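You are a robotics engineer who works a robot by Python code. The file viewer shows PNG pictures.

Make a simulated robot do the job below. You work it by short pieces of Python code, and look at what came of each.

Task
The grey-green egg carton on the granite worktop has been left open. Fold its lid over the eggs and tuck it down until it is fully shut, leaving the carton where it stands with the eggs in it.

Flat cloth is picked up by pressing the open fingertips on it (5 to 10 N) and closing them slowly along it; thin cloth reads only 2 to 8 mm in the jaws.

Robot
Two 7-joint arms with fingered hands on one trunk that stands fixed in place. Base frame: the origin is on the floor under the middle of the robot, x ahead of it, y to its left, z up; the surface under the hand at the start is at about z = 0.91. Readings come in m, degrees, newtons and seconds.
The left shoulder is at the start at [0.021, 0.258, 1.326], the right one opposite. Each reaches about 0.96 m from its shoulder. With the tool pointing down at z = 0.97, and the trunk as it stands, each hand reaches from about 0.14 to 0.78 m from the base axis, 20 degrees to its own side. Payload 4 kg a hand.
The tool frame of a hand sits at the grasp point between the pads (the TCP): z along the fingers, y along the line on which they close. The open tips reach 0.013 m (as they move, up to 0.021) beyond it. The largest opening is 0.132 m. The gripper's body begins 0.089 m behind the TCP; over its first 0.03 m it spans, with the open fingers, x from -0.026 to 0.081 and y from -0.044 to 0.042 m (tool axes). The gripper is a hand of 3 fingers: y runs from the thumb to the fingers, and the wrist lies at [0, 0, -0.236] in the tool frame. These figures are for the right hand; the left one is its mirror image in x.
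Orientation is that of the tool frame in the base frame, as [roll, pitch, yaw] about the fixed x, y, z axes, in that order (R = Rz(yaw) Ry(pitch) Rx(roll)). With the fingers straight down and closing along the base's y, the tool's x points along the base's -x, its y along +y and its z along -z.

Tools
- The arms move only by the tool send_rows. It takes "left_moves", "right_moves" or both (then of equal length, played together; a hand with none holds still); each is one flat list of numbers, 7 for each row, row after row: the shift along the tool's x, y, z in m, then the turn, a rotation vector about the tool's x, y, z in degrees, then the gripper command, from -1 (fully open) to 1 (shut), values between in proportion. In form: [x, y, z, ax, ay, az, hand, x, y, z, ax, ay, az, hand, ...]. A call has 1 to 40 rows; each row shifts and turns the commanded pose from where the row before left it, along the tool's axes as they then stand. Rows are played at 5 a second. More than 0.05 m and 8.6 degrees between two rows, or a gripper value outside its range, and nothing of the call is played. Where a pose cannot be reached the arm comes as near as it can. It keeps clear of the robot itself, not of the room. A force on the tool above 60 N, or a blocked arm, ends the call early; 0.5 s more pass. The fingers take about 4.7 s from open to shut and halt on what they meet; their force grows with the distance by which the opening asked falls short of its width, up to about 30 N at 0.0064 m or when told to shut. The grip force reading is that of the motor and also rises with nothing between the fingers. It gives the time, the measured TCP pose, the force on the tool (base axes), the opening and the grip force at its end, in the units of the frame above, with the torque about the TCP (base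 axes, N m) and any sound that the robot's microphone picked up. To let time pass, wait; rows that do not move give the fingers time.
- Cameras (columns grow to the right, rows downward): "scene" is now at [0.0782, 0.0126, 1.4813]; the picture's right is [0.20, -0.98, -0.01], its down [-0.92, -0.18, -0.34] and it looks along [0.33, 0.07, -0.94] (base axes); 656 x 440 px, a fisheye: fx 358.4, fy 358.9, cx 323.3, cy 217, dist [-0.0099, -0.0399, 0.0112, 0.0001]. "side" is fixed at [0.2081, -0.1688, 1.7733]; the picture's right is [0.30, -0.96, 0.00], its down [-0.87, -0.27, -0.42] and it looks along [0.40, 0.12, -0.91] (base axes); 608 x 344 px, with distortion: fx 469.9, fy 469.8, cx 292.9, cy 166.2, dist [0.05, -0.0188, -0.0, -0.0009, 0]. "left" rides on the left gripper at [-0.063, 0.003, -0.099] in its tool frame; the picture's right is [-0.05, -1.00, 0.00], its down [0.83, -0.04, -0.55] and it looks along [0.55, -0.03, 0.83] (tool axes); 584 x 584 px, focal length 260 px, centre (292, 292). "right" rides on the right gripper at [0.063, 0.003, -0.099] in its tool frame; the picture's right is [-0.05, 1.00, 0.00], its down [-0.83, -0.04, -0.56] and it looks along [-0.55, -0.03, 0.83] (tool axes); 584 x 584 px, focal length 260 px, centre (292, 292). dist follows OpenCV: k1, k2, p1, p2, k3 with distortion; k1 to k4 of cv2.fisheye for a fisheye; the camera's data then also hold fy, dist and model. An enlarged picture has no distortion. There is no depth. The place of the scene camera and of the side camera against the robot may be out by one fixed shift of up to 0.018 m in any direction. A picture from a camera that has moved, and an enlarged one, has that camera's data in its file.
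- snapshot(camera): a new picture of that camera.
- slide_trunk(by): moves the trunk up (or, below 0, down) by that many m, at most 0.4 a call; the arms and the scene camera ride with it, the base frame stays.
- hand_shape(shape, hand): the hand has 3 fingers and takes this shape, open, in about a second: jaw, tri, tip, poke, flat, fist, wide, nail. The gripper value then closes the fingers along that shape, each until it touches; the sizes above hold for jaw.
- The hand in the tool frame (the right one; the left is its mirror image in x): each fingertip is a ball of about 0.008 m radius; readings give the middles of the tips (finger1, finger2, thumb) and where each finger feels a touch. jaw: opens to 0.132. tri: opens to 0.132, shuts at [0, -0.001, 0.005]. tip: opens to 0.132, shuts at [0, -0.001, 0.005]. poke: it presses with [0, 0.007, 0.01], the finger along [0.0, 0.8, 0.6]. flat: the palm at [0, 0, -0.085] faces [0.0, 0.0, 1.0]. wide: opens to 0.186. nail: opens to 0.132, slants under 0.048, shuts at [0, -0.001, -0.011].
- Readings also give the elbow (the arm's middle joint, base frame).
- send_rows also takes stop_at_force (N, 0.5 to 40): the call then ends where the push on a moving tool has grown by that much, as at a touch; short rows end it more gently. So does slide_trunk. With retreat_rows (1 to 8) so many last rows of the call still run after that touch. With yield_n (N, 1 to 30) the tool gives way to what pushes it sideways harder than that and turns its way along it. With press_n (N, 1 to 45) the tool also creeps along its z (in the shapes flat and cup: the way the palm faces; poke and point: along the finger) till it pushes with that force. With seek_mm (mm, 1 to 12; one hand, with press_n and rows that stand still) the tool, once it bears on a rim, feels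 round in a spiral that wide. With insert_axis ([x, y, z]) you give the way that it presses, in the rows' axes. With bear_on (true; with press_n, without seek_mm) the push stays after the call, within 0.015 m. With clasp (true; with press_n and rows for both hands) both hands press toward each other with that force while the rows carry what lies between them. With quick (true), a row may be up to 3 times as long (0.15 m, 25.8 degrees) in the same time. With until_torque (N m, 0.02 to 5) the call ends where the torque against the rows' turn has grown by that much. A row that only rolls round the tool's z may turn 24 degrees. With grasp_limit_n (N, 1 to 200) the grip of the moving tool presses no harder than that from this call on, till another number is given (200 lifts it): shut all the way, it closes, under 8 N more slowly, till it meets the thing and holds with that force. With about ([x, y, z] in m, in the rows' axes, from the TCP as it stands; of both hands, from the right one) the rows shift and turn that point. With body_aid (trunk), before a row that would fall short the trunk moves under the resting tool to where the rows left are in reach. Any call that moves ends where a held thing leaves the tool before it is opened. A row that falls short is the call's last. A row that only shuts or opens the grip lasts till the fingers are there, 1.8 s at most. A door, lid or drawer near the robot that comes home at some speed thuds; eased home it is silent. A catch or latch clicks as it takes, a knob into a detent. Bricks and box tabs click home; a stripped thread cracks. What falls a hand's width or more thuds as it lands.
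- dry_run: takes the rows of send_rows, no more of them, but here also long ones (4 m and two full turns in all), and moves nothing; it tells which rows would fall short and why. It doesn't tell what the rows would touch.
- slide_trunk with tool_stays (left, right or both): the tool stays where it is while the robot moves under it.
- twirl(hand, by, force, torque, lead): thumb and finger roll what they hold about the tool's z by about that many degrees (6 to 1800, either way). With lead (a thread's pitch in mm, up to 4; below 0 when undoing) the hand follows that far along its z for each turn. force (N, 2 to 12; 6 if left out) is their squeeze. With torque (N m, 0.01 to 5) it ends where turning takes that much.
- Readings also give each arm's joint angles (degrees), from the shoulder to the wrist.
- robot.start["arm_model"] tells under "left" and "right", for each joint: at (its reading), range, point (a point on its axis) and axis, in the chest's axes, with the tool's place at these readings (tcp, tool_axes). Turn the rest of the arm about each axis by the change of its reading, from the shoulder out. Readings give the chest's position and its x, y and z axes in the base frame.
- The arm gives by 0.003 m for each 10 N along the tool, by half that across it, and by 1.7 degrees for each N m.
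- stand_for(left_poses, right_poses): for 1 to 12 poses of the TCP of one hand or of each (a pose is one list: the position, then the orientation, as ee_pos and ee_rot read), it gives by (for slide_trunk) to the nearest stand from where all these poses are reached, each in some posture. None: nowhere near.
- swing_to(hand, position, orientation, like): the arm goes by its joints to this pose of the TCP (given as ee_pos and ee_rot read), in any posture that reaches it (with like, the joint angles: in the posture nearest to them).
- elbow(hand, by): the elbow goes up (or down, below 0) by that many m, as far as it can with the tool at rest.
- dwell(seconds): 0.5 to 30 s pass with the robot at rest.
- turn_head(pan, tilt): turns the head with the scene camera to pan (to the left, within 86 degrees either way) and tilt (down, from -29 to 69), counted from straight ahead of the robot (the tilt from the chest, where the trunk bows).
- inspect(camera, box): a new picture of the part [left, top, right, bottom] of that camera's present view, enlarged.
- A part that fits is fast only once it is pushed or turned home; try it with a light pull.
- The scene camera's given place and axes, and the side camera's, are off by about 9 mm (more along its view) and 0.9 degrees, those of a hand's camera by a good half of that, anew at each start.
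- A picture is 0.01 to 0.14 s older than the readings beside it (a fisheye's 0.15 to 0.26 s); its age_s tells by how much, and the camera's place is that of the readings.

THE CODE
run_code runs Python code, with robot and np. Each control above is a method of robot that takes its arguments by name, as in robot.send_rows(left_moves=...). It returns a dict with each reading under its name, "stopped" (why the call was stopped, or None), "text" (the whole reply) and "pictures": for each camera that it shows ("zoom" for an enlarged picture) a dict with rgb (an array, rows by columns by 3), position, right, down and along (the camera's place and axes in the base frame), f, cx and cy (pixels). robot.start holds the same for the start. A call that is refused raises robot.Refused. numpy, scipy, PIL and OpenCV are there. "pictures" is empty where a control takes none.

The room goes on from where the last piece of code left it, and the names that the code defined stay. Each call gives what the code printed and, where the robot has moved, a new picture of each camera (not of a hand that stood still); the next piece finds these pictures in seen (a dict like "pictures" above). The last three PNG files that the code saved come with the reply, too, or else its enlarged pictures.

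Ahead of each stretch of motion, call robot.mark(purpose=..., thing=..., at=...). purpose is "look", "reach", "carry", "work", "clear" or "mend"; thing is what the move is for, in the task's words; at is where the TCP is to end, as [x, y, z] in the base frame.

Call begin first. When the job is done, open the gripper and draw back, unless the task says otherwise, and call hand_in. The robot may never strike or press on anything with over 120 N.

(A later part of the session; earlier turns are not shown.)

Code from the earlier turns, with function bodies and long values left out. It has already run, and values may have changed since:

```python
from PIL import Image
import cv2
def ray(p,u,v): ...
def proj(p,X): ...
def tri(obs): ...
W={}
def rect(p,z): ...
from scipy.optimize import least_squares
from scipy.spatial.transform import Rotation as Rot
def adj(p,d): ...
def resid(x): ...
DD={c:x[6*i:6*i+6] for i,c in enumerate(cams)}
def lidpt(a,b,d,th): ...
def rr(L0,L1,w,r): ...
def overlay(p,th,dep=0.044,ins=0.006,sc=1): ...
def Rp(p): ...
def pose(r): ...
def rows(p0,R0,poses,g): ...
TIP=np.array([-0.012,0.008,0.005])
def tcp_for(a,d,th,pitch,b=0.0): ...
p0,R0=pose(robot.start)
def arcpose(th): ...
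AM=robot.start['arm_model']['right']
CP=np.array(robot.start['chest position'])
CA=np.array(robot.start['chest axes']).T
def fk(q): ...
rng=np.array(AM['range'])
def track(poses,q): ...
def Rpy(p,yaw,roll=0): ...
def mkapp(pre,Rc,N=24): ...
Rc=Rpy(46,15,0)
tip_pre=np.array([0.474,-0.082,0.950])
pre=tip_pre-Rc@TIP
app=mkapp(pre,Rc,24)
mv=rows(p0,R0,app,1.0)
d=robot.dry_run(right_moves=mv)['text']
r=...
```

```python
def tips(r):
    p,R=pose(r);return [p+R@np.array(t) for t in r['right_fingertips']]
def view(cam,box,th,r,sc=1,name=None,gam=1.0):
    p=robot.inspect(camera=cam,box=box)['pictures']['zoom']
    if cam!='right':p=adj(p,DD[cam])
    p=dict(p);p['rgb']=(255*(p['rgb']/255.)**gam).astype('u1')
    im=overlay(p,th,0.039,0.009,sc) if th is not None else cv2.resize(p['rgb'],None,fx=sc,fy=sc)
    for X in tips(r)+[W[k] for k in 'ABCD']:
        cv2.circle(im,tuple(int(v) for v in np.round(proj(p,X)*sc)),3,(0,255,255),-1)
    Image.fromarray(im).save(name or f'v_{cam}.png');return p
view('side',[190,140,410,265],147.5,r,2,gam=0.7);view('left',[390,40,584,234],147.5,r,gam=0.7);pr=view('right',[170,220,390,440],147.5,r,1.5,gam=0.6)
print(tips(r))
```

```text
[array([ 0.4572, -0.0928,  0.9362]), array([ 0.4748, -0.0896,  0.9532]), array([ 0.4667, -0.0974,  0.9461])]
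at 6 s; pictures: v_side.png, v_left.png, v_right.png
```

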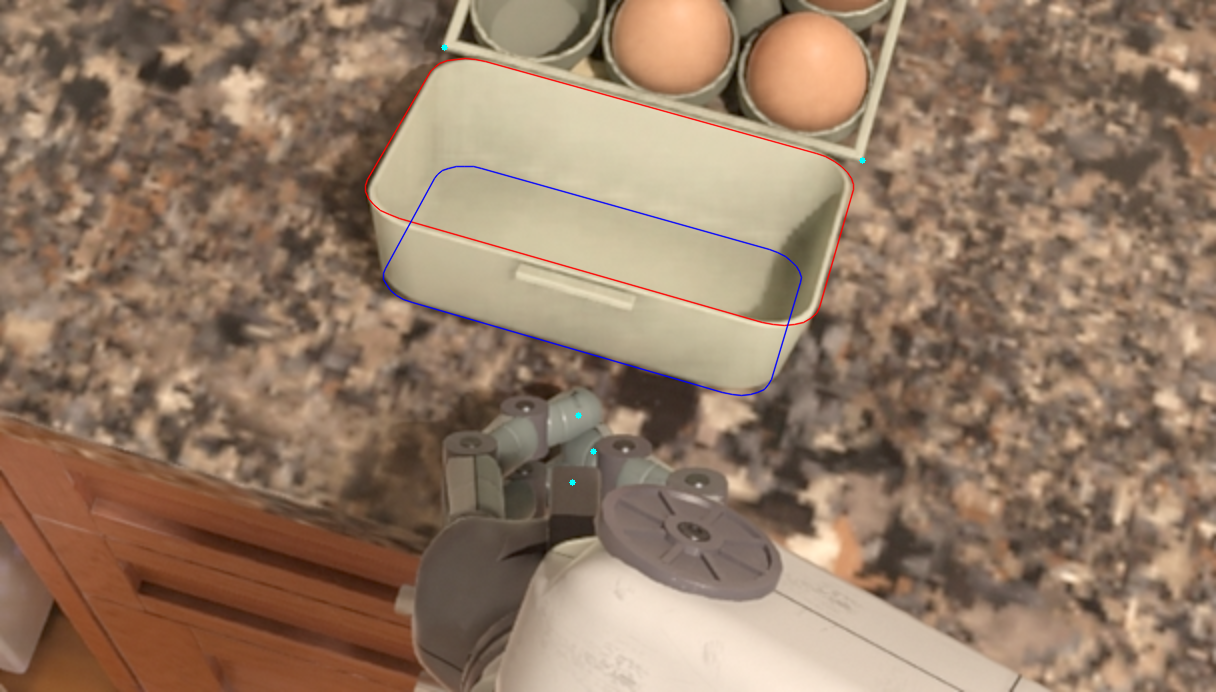

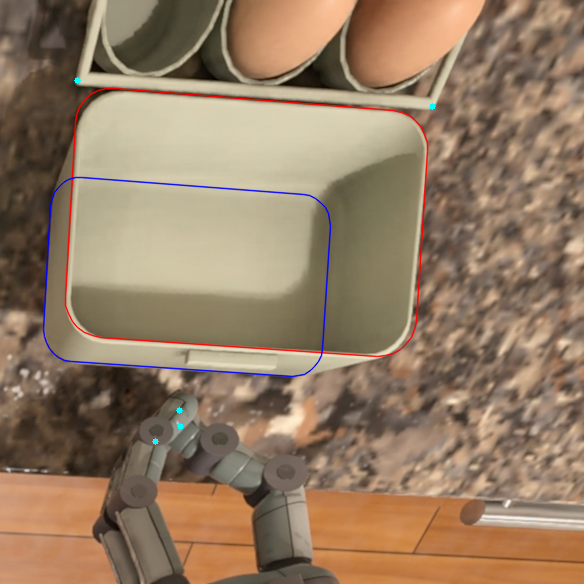

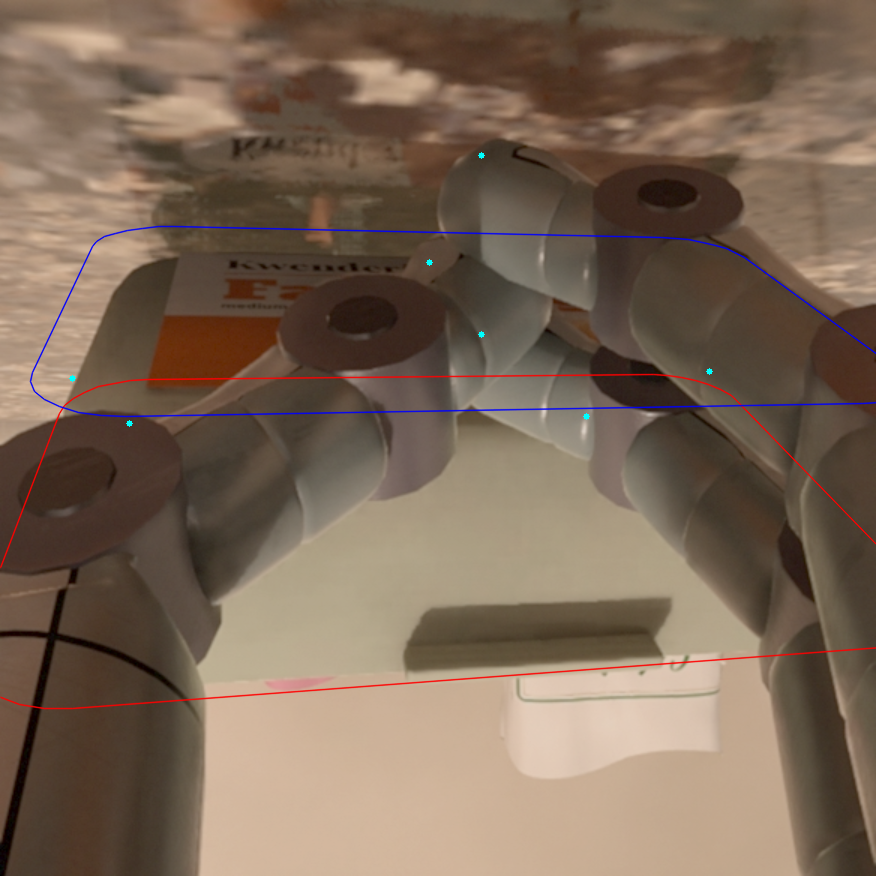

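```python
dT=np.r_[R0.T@DD['right'][:3],R0.T@DD['right'][3:]]
def view(cam,box,th,r,sc=1,name=None,gam=1.0):
    p=robot.inspect(camera=cam,box=box)['pictures']['zoom']
    if cam!='right':p=adj(p,DD[cam])
    else:
        R=pose(r)[1];p=adj(p,np.r_[R@dT[:3],R@dT[3:]])
    p=dict(p);p['rgb']=(255*(p['rgb']/255.)**gam).astype('u1')
    im=overlay(p,th,0.039,0.009,sc) if th is not None else cv2.resize(p['rgb'],None,fx=sc,fy=sc)
    for X in tips(r)+[W[k] for k in 'ABCD']:
        cv2.circle(im,tuple(int(v) for v in np.round(proj(p,X)*sc)),3,(0,255,255),-1)
    Image.fromarray(im).save(name or f'v_{cam}.png');return p
pr=view('right',[170,220,390,440],147.5,r,1.5,gam=0.6)
```

```text
at 6 s; pictures: v_right.png
```

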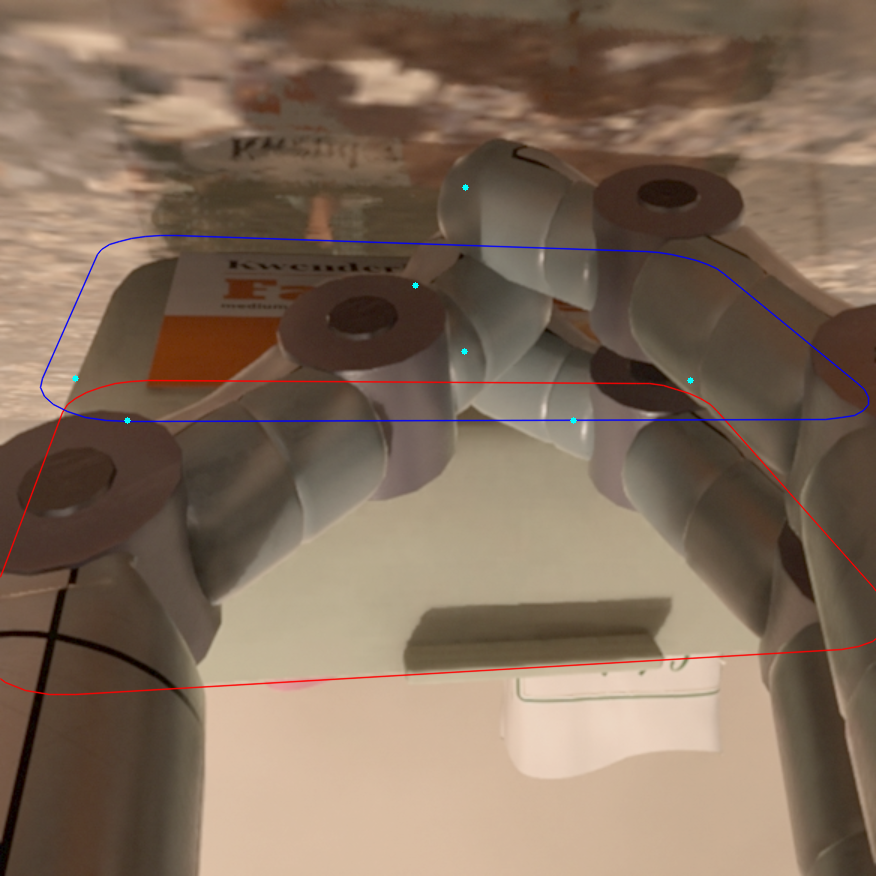

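```python
TIP=np.array([-0.0124,0.0005,0.004])
def arcpose(th,dd=0.0):
    R=Rpy(np.interp(th,[12,135,147.5],[88,47,46]),15)
    a=np.interp(th,[0,115,147.5],[0.080,0.079,0.086]);d=np.interp(th,[0,120,147.5],[0.047,0.047,0.0505])+dd
    b=np.interp(th,[0,147.5],[-0.005,-0.005])
    return lidpt(a,b,d,th)-R@TIP,R
p1,R1=pose(r)
seq=[(np.array(t)-Rc@TIP,Rc) for t in([0.479,-0.088,0.950],[0.485,-0.086,0.947],[0.491,-0.085,0.9455])]
seq+=[arcpose(t) for t in [147.5,145.5,143,140,137,133.5,130,126,122,118,114,110,106,102,98,95]]
mv=rows(p1,R1,seq,1.0)
full=rows(p1,R1,seq+[arcpose(t) for t in np.linspace(90,0,16)],1.0)
d=robot.dry_run(right_moves=full)['text'];print(d)
if 'every row is in reach' in d:
    robot.mark(purpose='work',thing='lid of the egg carton',at=[float(v) for v in seq[-1][0]])
    r=robot.send_rows(right_moves=mv,stop_at_force=5)
    print('\n'.join(l for l in r['text'].split('\n') if not l.startswith('left')));print(seq[-1][0],r['stopped'])
    view('side',[200,95,420,220],95,r,2,gam=0.8);view('left',[390,0,584,194],95,r,gam=0.8)
```

```text
every row is in reach
right fingertips at the last pose, as now bent (base frame): [[0.652, -0.088, 0.989], [0.675, -0.082, 0.99], [0.665, -0.09, 0.992]]
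t: 11.0
right_ee_pos: [0.5292, -0.0867, 1.0154]
right_ee_rot: [179.8, 29.9, -164.7]
right_wrist_force: [-0.5, -0.1, 0.0]
right_moment: [0.03, -0.02, 0.02]
right_gripper_width: 0.0
right_finger_force: 3.4
right_shape: jaw
right_fingertips: [[0.0122, 0.0017, 0.0044], [-0.0122, 0.0011, 0.0053], [0.0001, -0.0061, 0.0032]]
right_joint angles: [75.5, 43.2, -82.6, 108.8, -126.1, 71.1, 143.6]
right_elbow: [0.2787, -0.4664, 1.2545]
right joints allow a turn about the tool's z of: [70.0, -340.0]
trunk travel left (down, up): [-0.352, 0.11]
chest position: [-0.0148, -0.0005, 1.3268]
chest axes: [[0.9994, 0.0, -0.0356], [0.0, 1.0, -0.0001], [0.0356, 0.0001, 0.9994]]
head pan, tilt: [11.4, 68.0]
[ 0.5301 -0.0883  1.0141] None
at 11 s; pictures: scene, right, side, v_side.png, v_left.png
```

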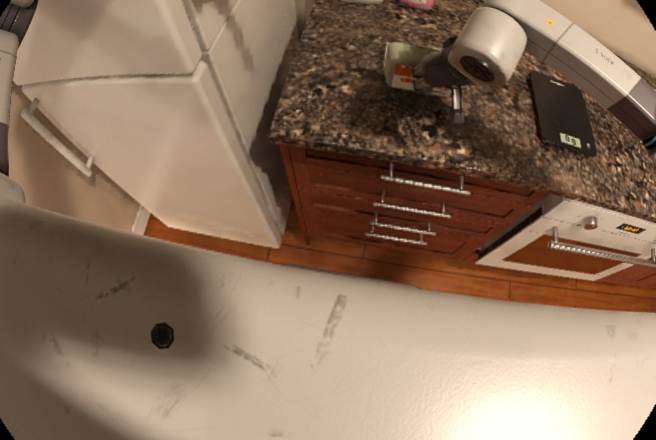

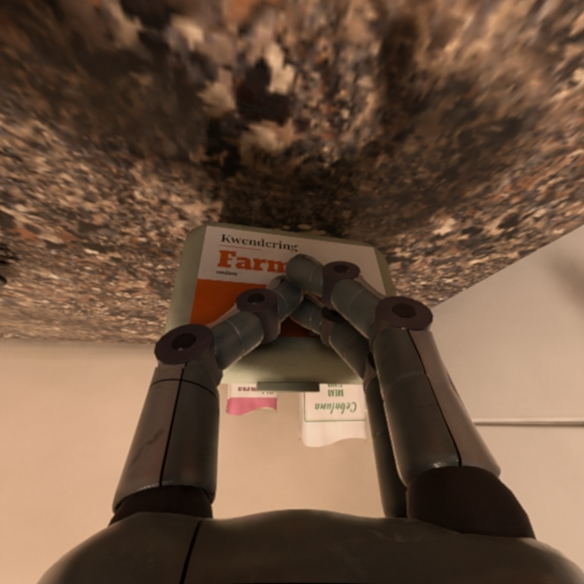

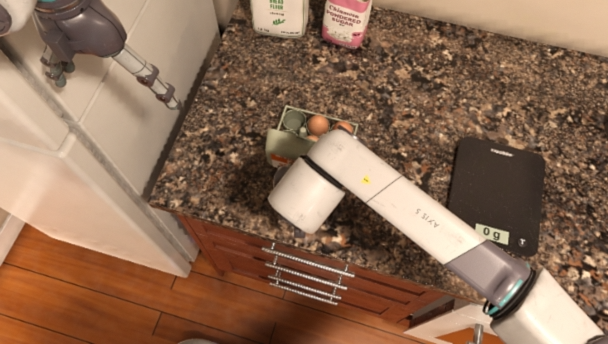

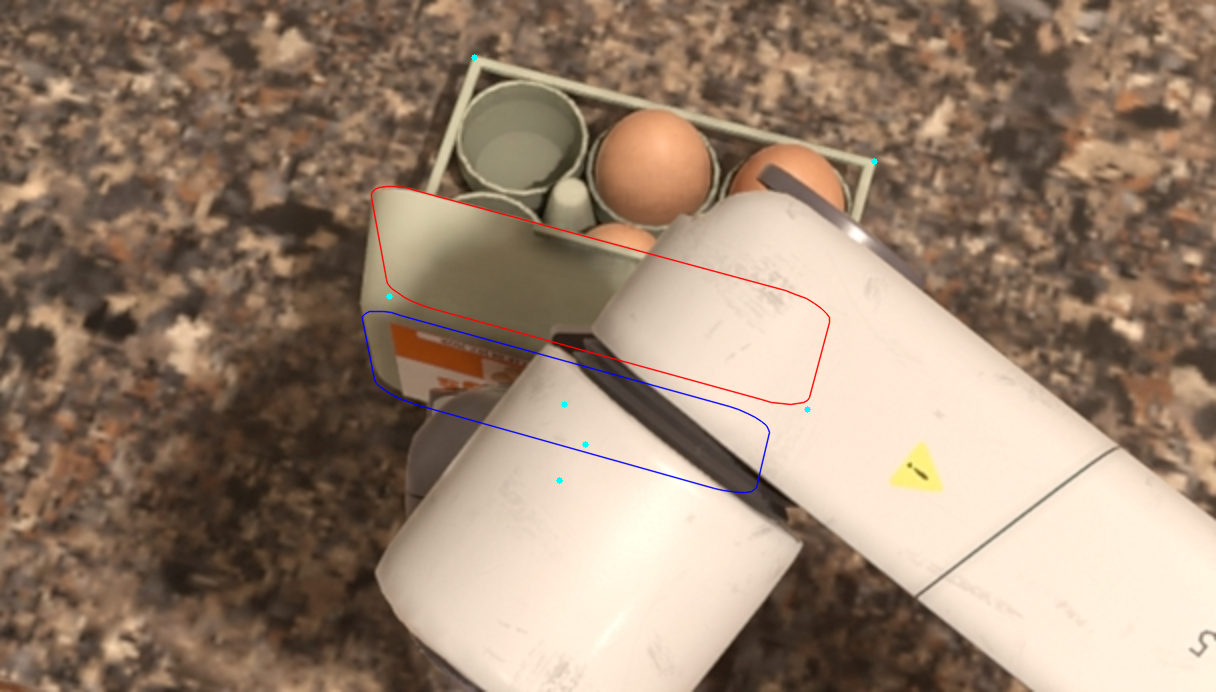

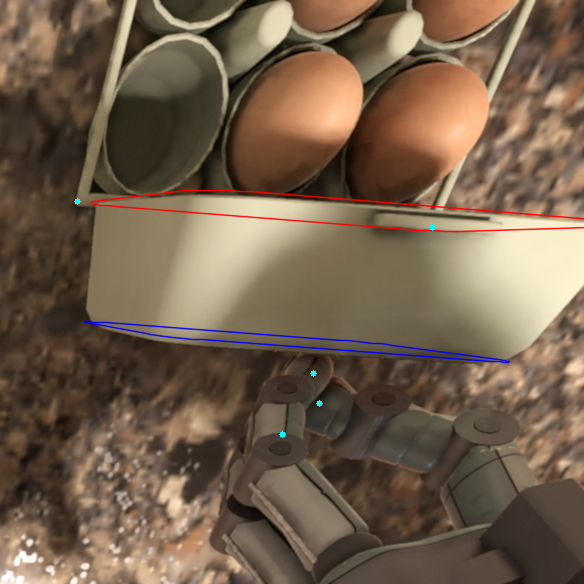

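```python
def show(r): print('\n'.join(l for l in r['text'].split('\n') if not l.startswith(('left','chest','trunk','head'))),r['stopped'])
last=seq[-1]
seq=[arcpose(t) for t in list(np.linspace(91,14,21))+[11,9]]
robot.mark(purpose='work',thing='lid of the egg carton',at=[float(v) for v in seq[-1][0]])
r=robot.send_rows(right_moves=rows(*last,seq,1.0),stop_at_force=4)
show(r);print(seq[-1][0],tips(r))
view('side',[200,80,420,205],9,r,2,gam=0.8);view('scene',[365,10,475,120],9,r,gam=0.8);view('left',[390,0,584,194],9,r,gam=0.8)
```

```text
t: 17.2
right_ee_pos: [0.6547, -0.0853, 1.0061]
right_ee_rot: [-179.9, 2.1, -164.6]
right_wrist_force: [-0.4, 0.4, -0.3]
right_moment: [-0.01, 0.01, 0.04]
right_gripper_width: 0.0
right_finger_force: 3.2
right_shape: jaw
right_fingertips: [[0.0122, 0.0017, 0.0044], [-0.0122, 0.0011, 0.0053], [0.0001, -0.0061, 0.0032]]
right_joint angles: [80.2, 15.8, -79.4, 50.0, -104.1, 86.3, 108.0]
right_elbow: [0.3514, -0.3207, 1.2644]
right joints allow a turn about the tool's z of: [60.0, -280.0]
heard: click None
[ 0.6556 -0.0882  1.0045] [array([ 0.6427, -0.0869,  1.0013]), array([ 0.6664, -0.081 ,  1.0012]), array([ 0.6563, -0.0912,  1.0029])]
at 17 s; pictures: scene, right, side, v_side.png, v_scene.png, v_left.png
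```

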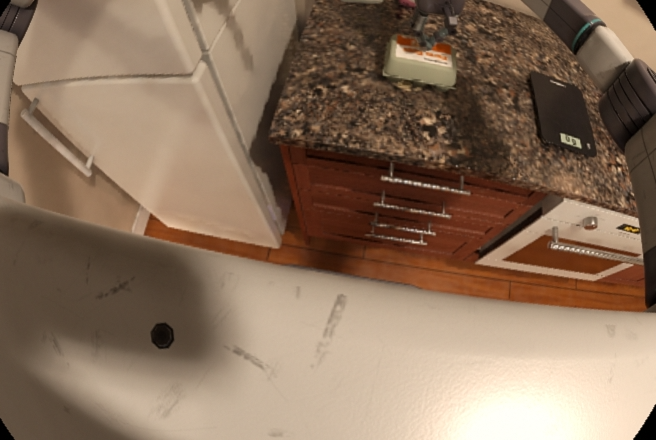

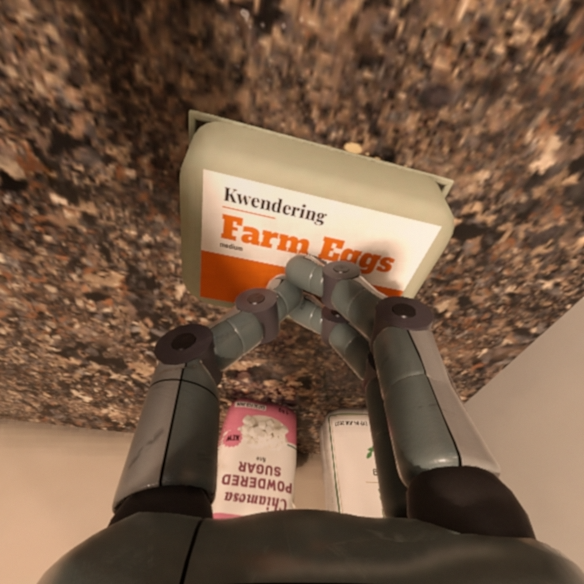

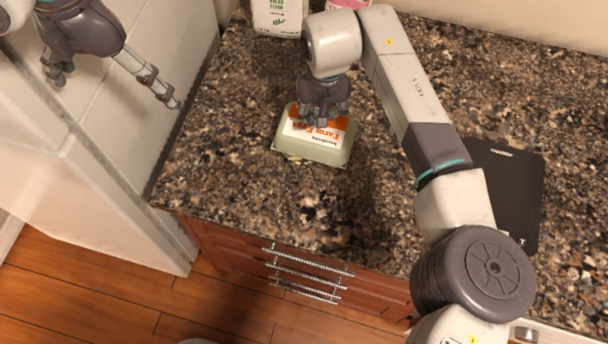

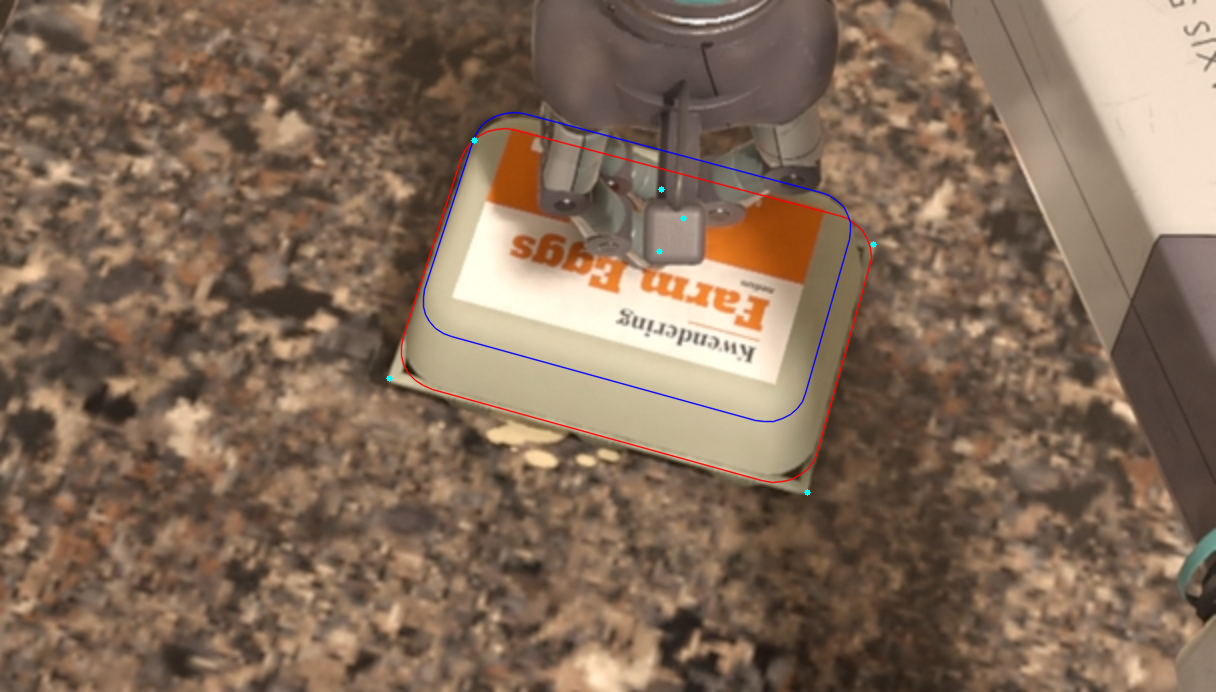

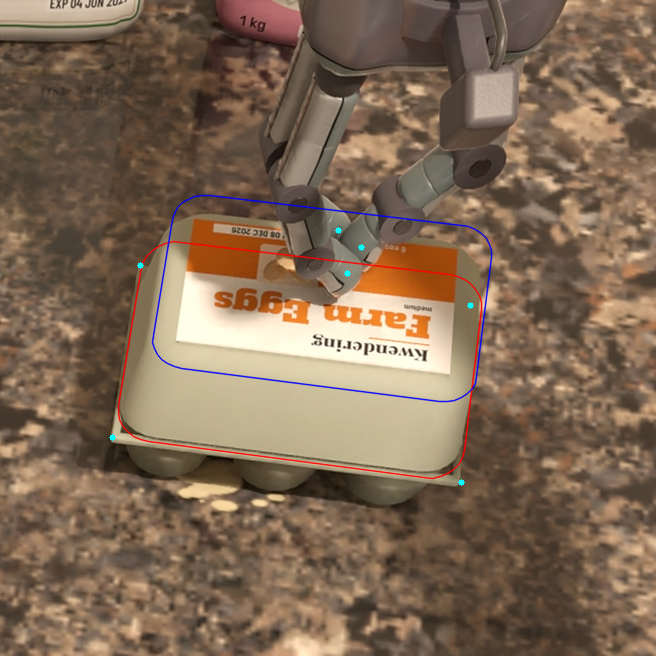

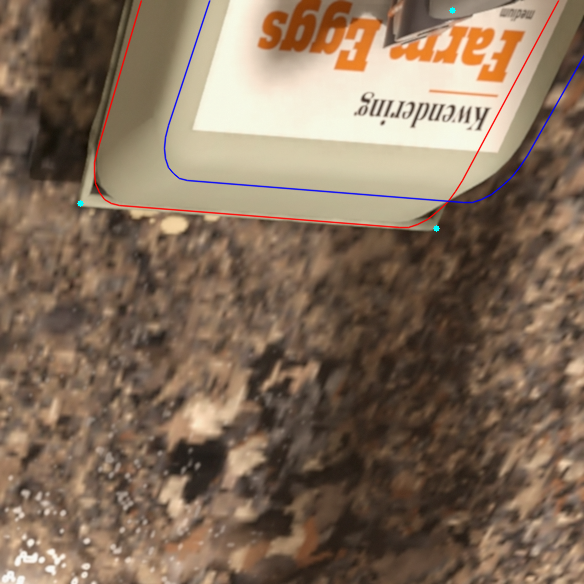

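```python
B1={}
B1['scene']=view('scene',[375,22,465,102],0,r,1.5,gam=0.8)
B1['side']=view('side',[255,95,385,175],None,r,2,gam=0.8)
B1['left']=view('left',[395,0,485,90],None,r,1.5,gam=0.8)
```

```text
at 17 s; pictures: v_scene.png, v_side.png, v_left.png
```

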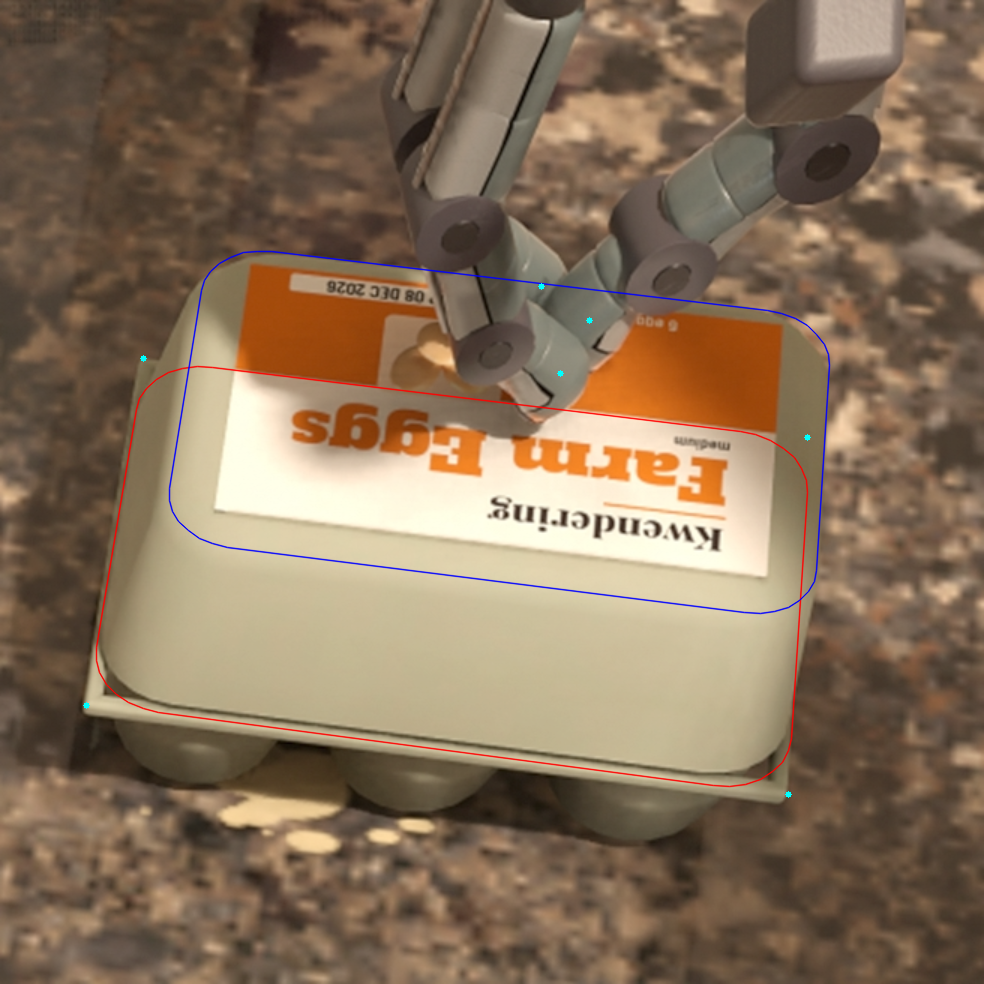

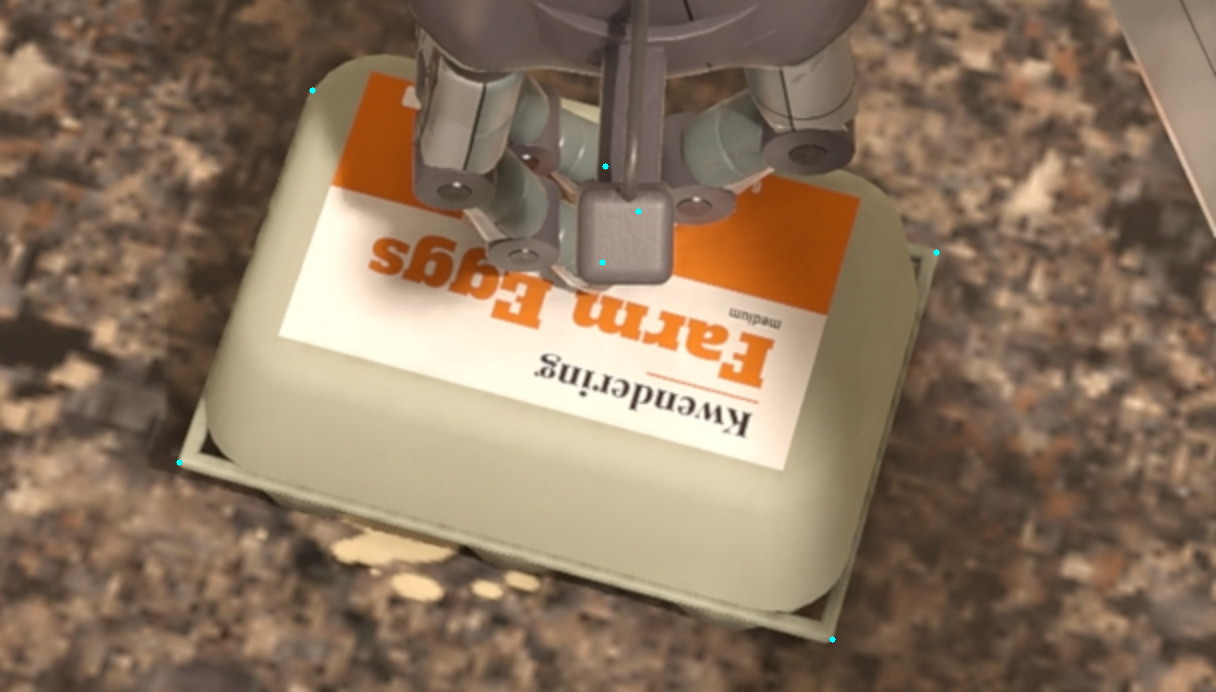

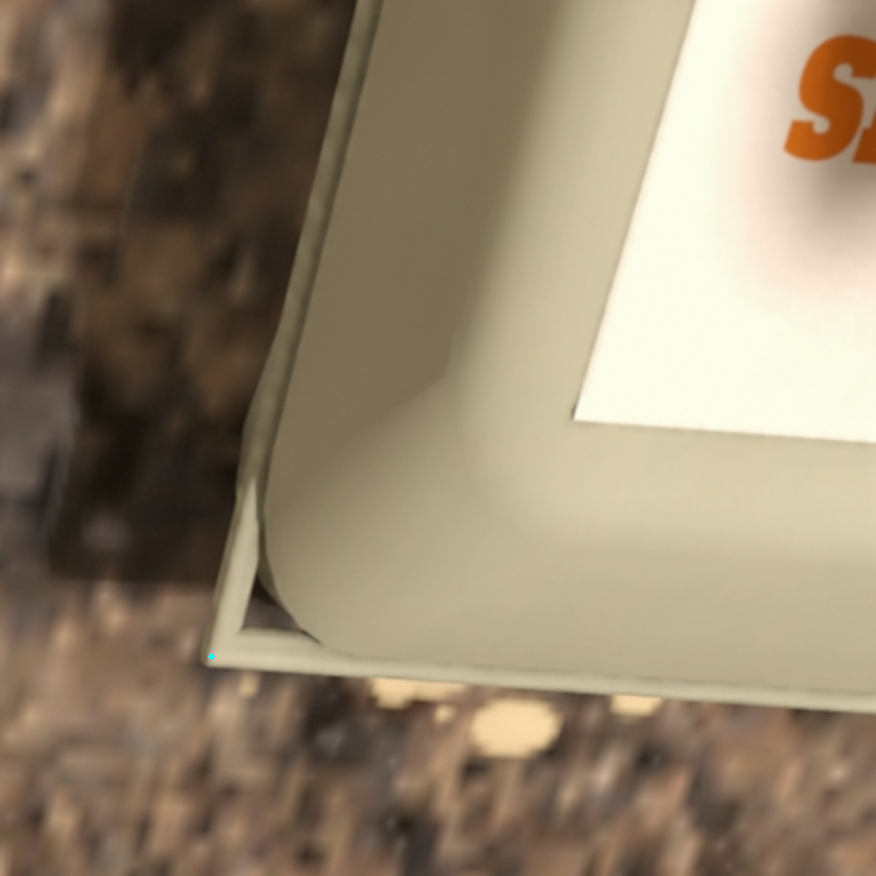

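```python
last=seq[-1]
seq=[arcpose(t) for t in (7,5,3.5,2.2,1.1,0)]
pe,Re=seq[-1]
seq+=[(pe+np.array([0,0,-0.001*k]),Re) for k in range(1,8)]
robot.mark(purpose='work',thing='lid of the egg carton',at=[float(v) for v in pe+np.array([0,0,-0.002])])
r=robot.send_rows(right_moves=rows(*last,seq,1.0),stop_at_force=5)
show(r);print(pe,tips(r))
B2={}
B2['scene']=view('scene',[375,22,465,102],0,r,1.5,gam=0.8)
B2['side']=view('side',[255,95,385,175],None,r,2,gam=0.8)
B2['left']=view('left',[395,0,485,90],None,r,1.5,gam=0.8)
```

```text
t: 18.9
right_ee_pos: [0.6621, -0.0872, 0.9972]
right_ee_rot: [-179.8, 2.1, -164.6]
right_wrist_force: [-0.1, -0.1, -0.5]
right_moment: [0.02, -0.02, 0.02]
right_gripper_width: 0.0
right_finger_force: 30.4
right_shape: jaw
right_fingertips: [[0.0117, -0.0018, 0.0031], [-0.0123, -0.0004, 0.0025], [-0.0002, -0.0008, -0.0002]]
right_joint angles: [79.9, 14.7, -79.5, 47.3, -104.3, 85.5, 106.6]
right_elbow: [0.3477, -0.3125, 1.2618]
right joints allow a turn about the tool's z of: [60.0, -270.0]
stopped in row 6 (right hand): the force on the tool changed by as much as was asked; the commanded pose now lies on the row's line, as far along as the tool got stopped in row 6 (right hand): the force on the tool changed by as much as was asked; the commanded pose now lies on the row's line, as far along as the tool got
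[ 0.664  -0.0882  0.9926] [array([ 0.6514, -0.092 ,  0.9937]), array([ 0.6741, -0.0843,  0.9952]), array([ 0.6625, -0.0879,  0.9974])]
at 19 s; pictures: scene, right, side, v_scene.png, v_side.png, v_left.png
```

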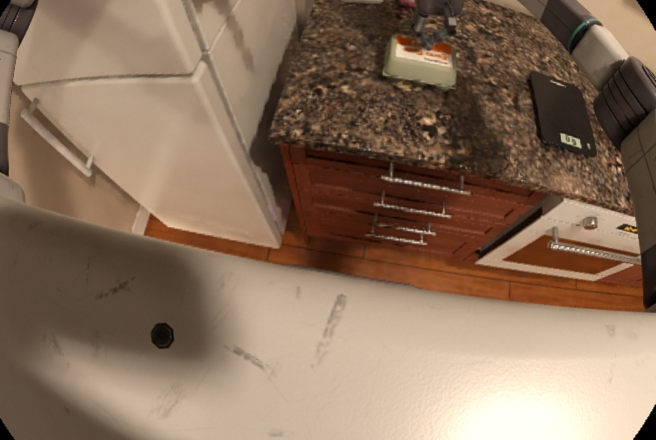

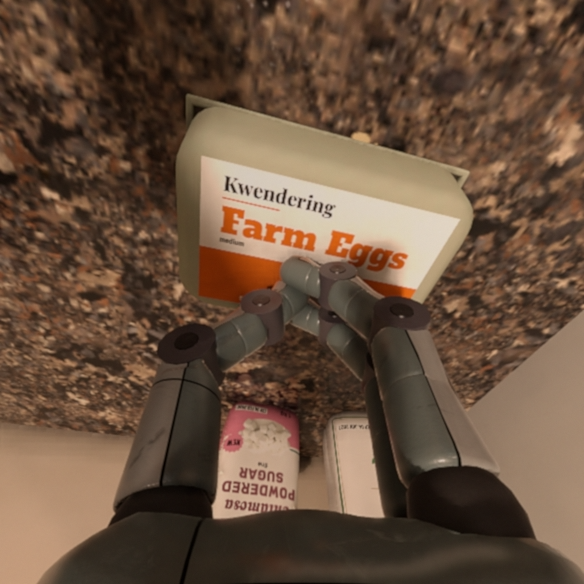

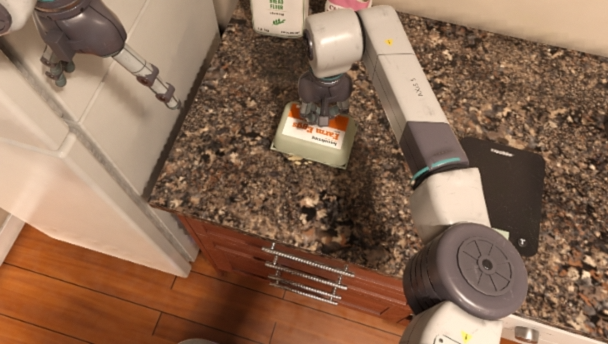

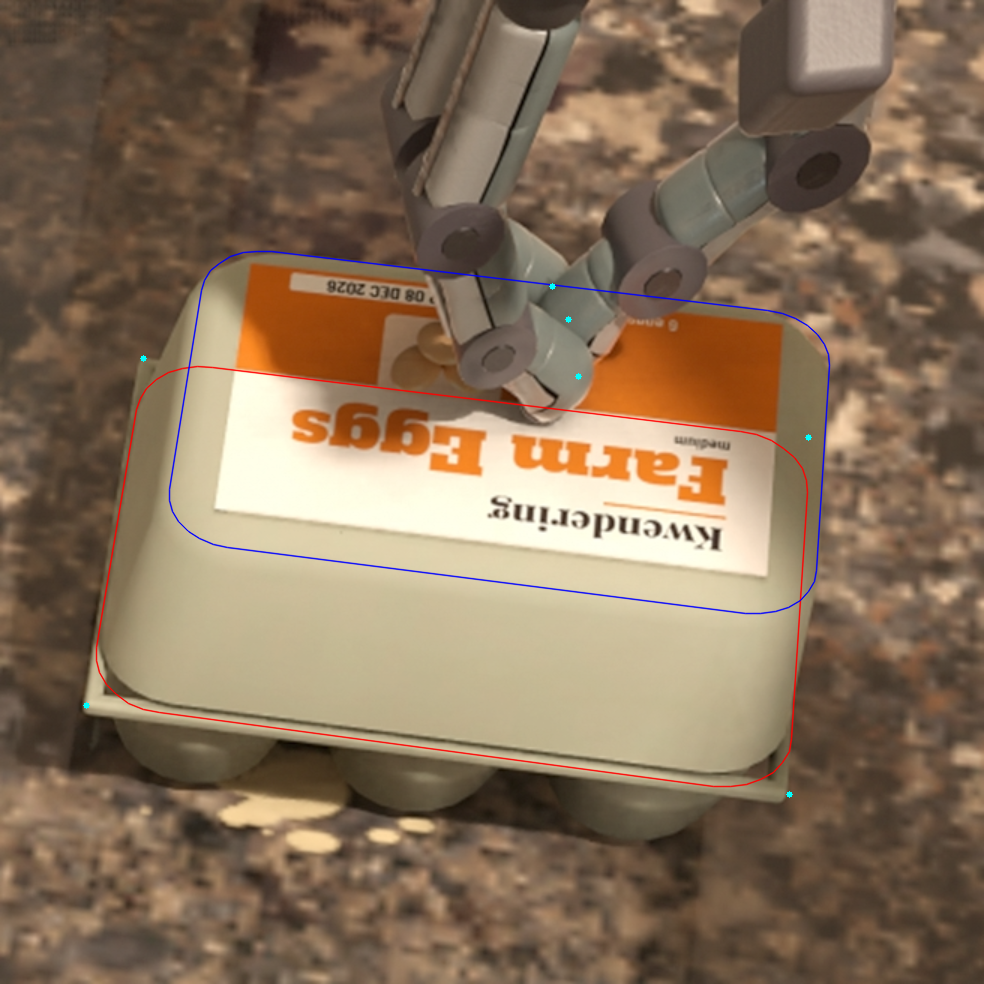

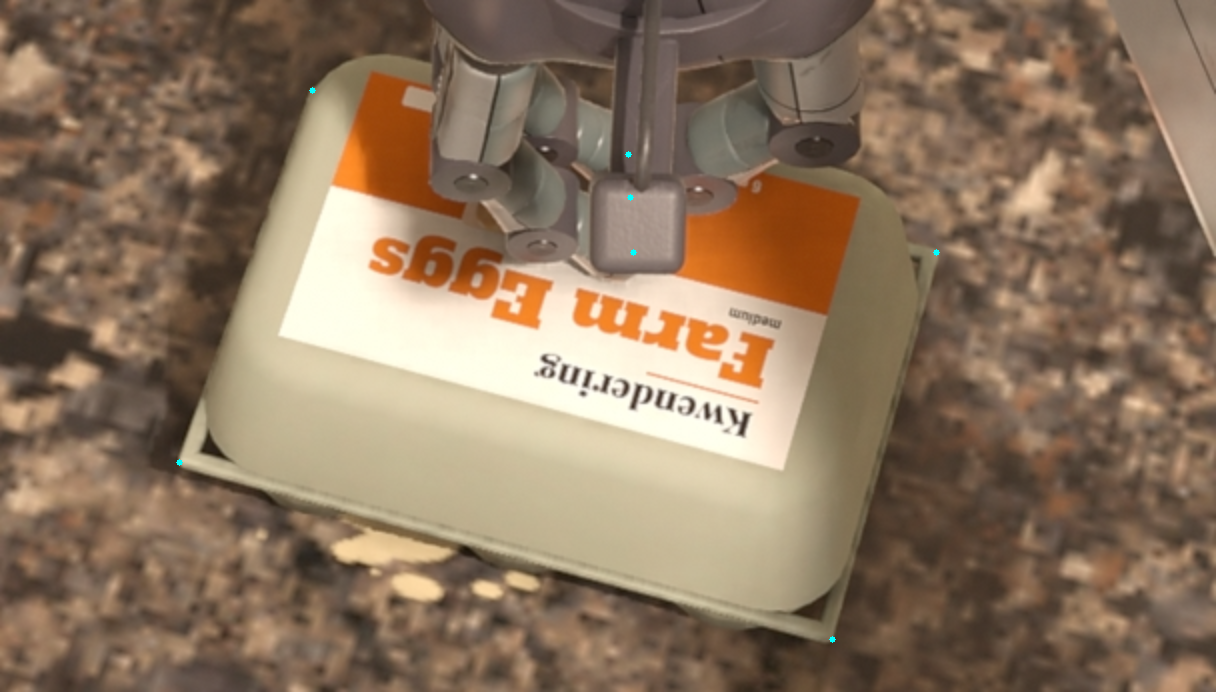

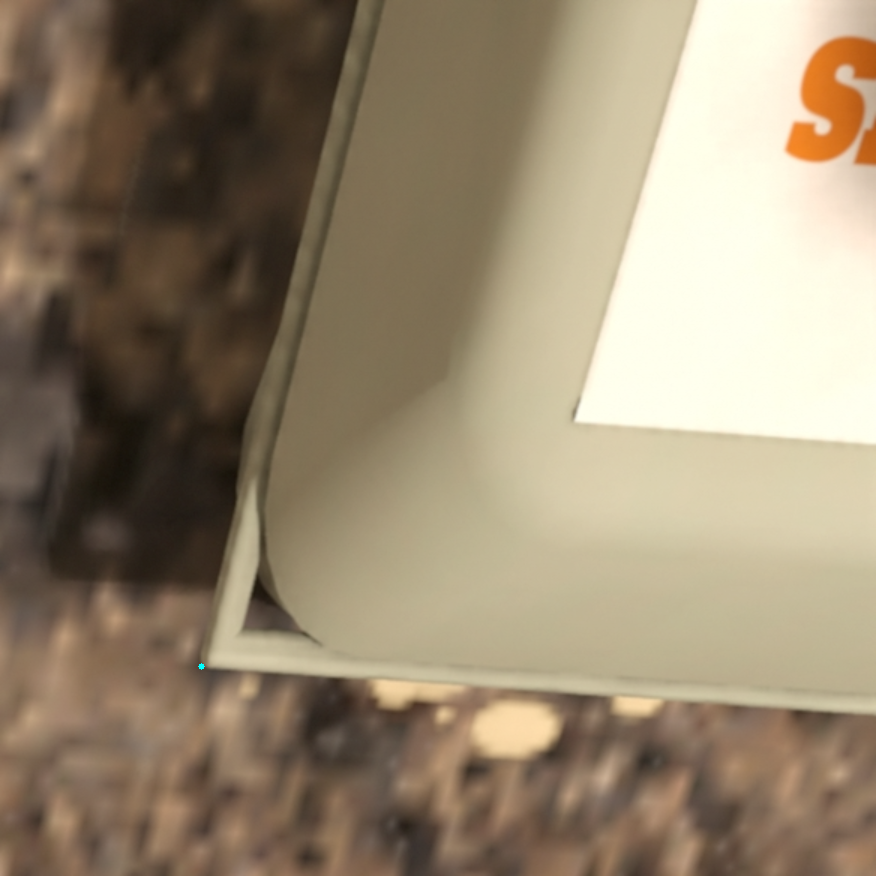

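```python
L={'nl':((215,510),(279,335)),'nr':((767,576),(783,469)),'fl':((250,264),(371,72)),'fr':((783,324),(860,198))}
X={}
for k,(a,b) in L.items():
    X[k],e=tri([(B2['scene'],a[0]/1.5,a[1]/1.5),(B2['side'],b[0]/2,b[1]/2)]);print(k,X[k],e)
for n,f in(('nl','fl'),('nr','fr')):
    v=X[f]-X[n];print(np.degrees(np.arctan2(v[2],v[0])))
for n,f in('CA','DB'):
    v=W[f]-W[n];print('tray',np.degrees(np.arctan2(v[2],v[0])))
```

```text
nl [ 0.6139 -0.0216  0.9828] [np.float64(0.1), np.float64(0.1)]
nr [ 0.6146 -0.1368  0.9831] [np.float64(0.1), np.float64(0.1)]
fl [ 0.6849 -0.0212  0.9831] [np.float64(0.0), np.float64(0.0)]
fr [ 0.6853 -0.1363  0.9836] [np.float64(0.1), np.float64(0.1)]
0.2807998750134687
0.4733277639249989
tray 0.9711693359493018
tray 0.4941333264652552
at 19 s; pictures: none, as the robot has not moved
```

```python
p1,R1=pose(r)
end=np.array([0.60,-0.20,1.15]);c=p1+np.array([0,0,0.11]);N=20;seq=[]
for i in range(1,N+1):
    s=i/N;s=0.4*s+0.6*s*s*(3-2*s)
    seq.append(((1-s)**2*p1+2*s*(1-s)*c+s*s*end,R1))
mv=rows(p1,R1,seq[:2],1.0)+rows(*seq[1],seq[2:],-1.0)
robot.mark(purpose='clear',thing='egg carton',at=[float(v) for v in end])
r=robot.send_rows(right_moves=mv);show(r)
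B3={}
B3['scene']=view('scene',[375,22,465,102],None,r,1.5,gam=0.8)
B3['side']=view('side',[255,95,385,175],None,r,2,gam=0.8)
B3['right']=view('right',[290,110,530,350],None,r,1.5,gam=0.8)
```

```text
t: 23.4
right_ee_pos: [0.5992, -0.1998, 1.1502]
right_ee_rot: [-179.9, 2.2, -164.6]
right_wrist_force: [0.7, 0.5, -0.2]
right_moment: [0.0, 0.01, -0.03]
right_gripper_width: 0.1307
right_finger_force: 0.0
right_shape: jaw
right_fingertips: [[0.0125, 0.0733, 0.0052], [-0.0116, 0.0737, 0.0052], [0.0006, -0.0747, 0.0047]]
right_joint angles: [88.2, 37.6, -74.3, 74.2, -97.5, 100.0, 110.0]
right_elbow: [0.3075, -0.4413, 1.3153]
right joints allow a turn about the tool's z of: [60.0, -280.0] None
at 23 s; pictures: scene, right, side, v_scene.png, v_side.png, v_right.png
```

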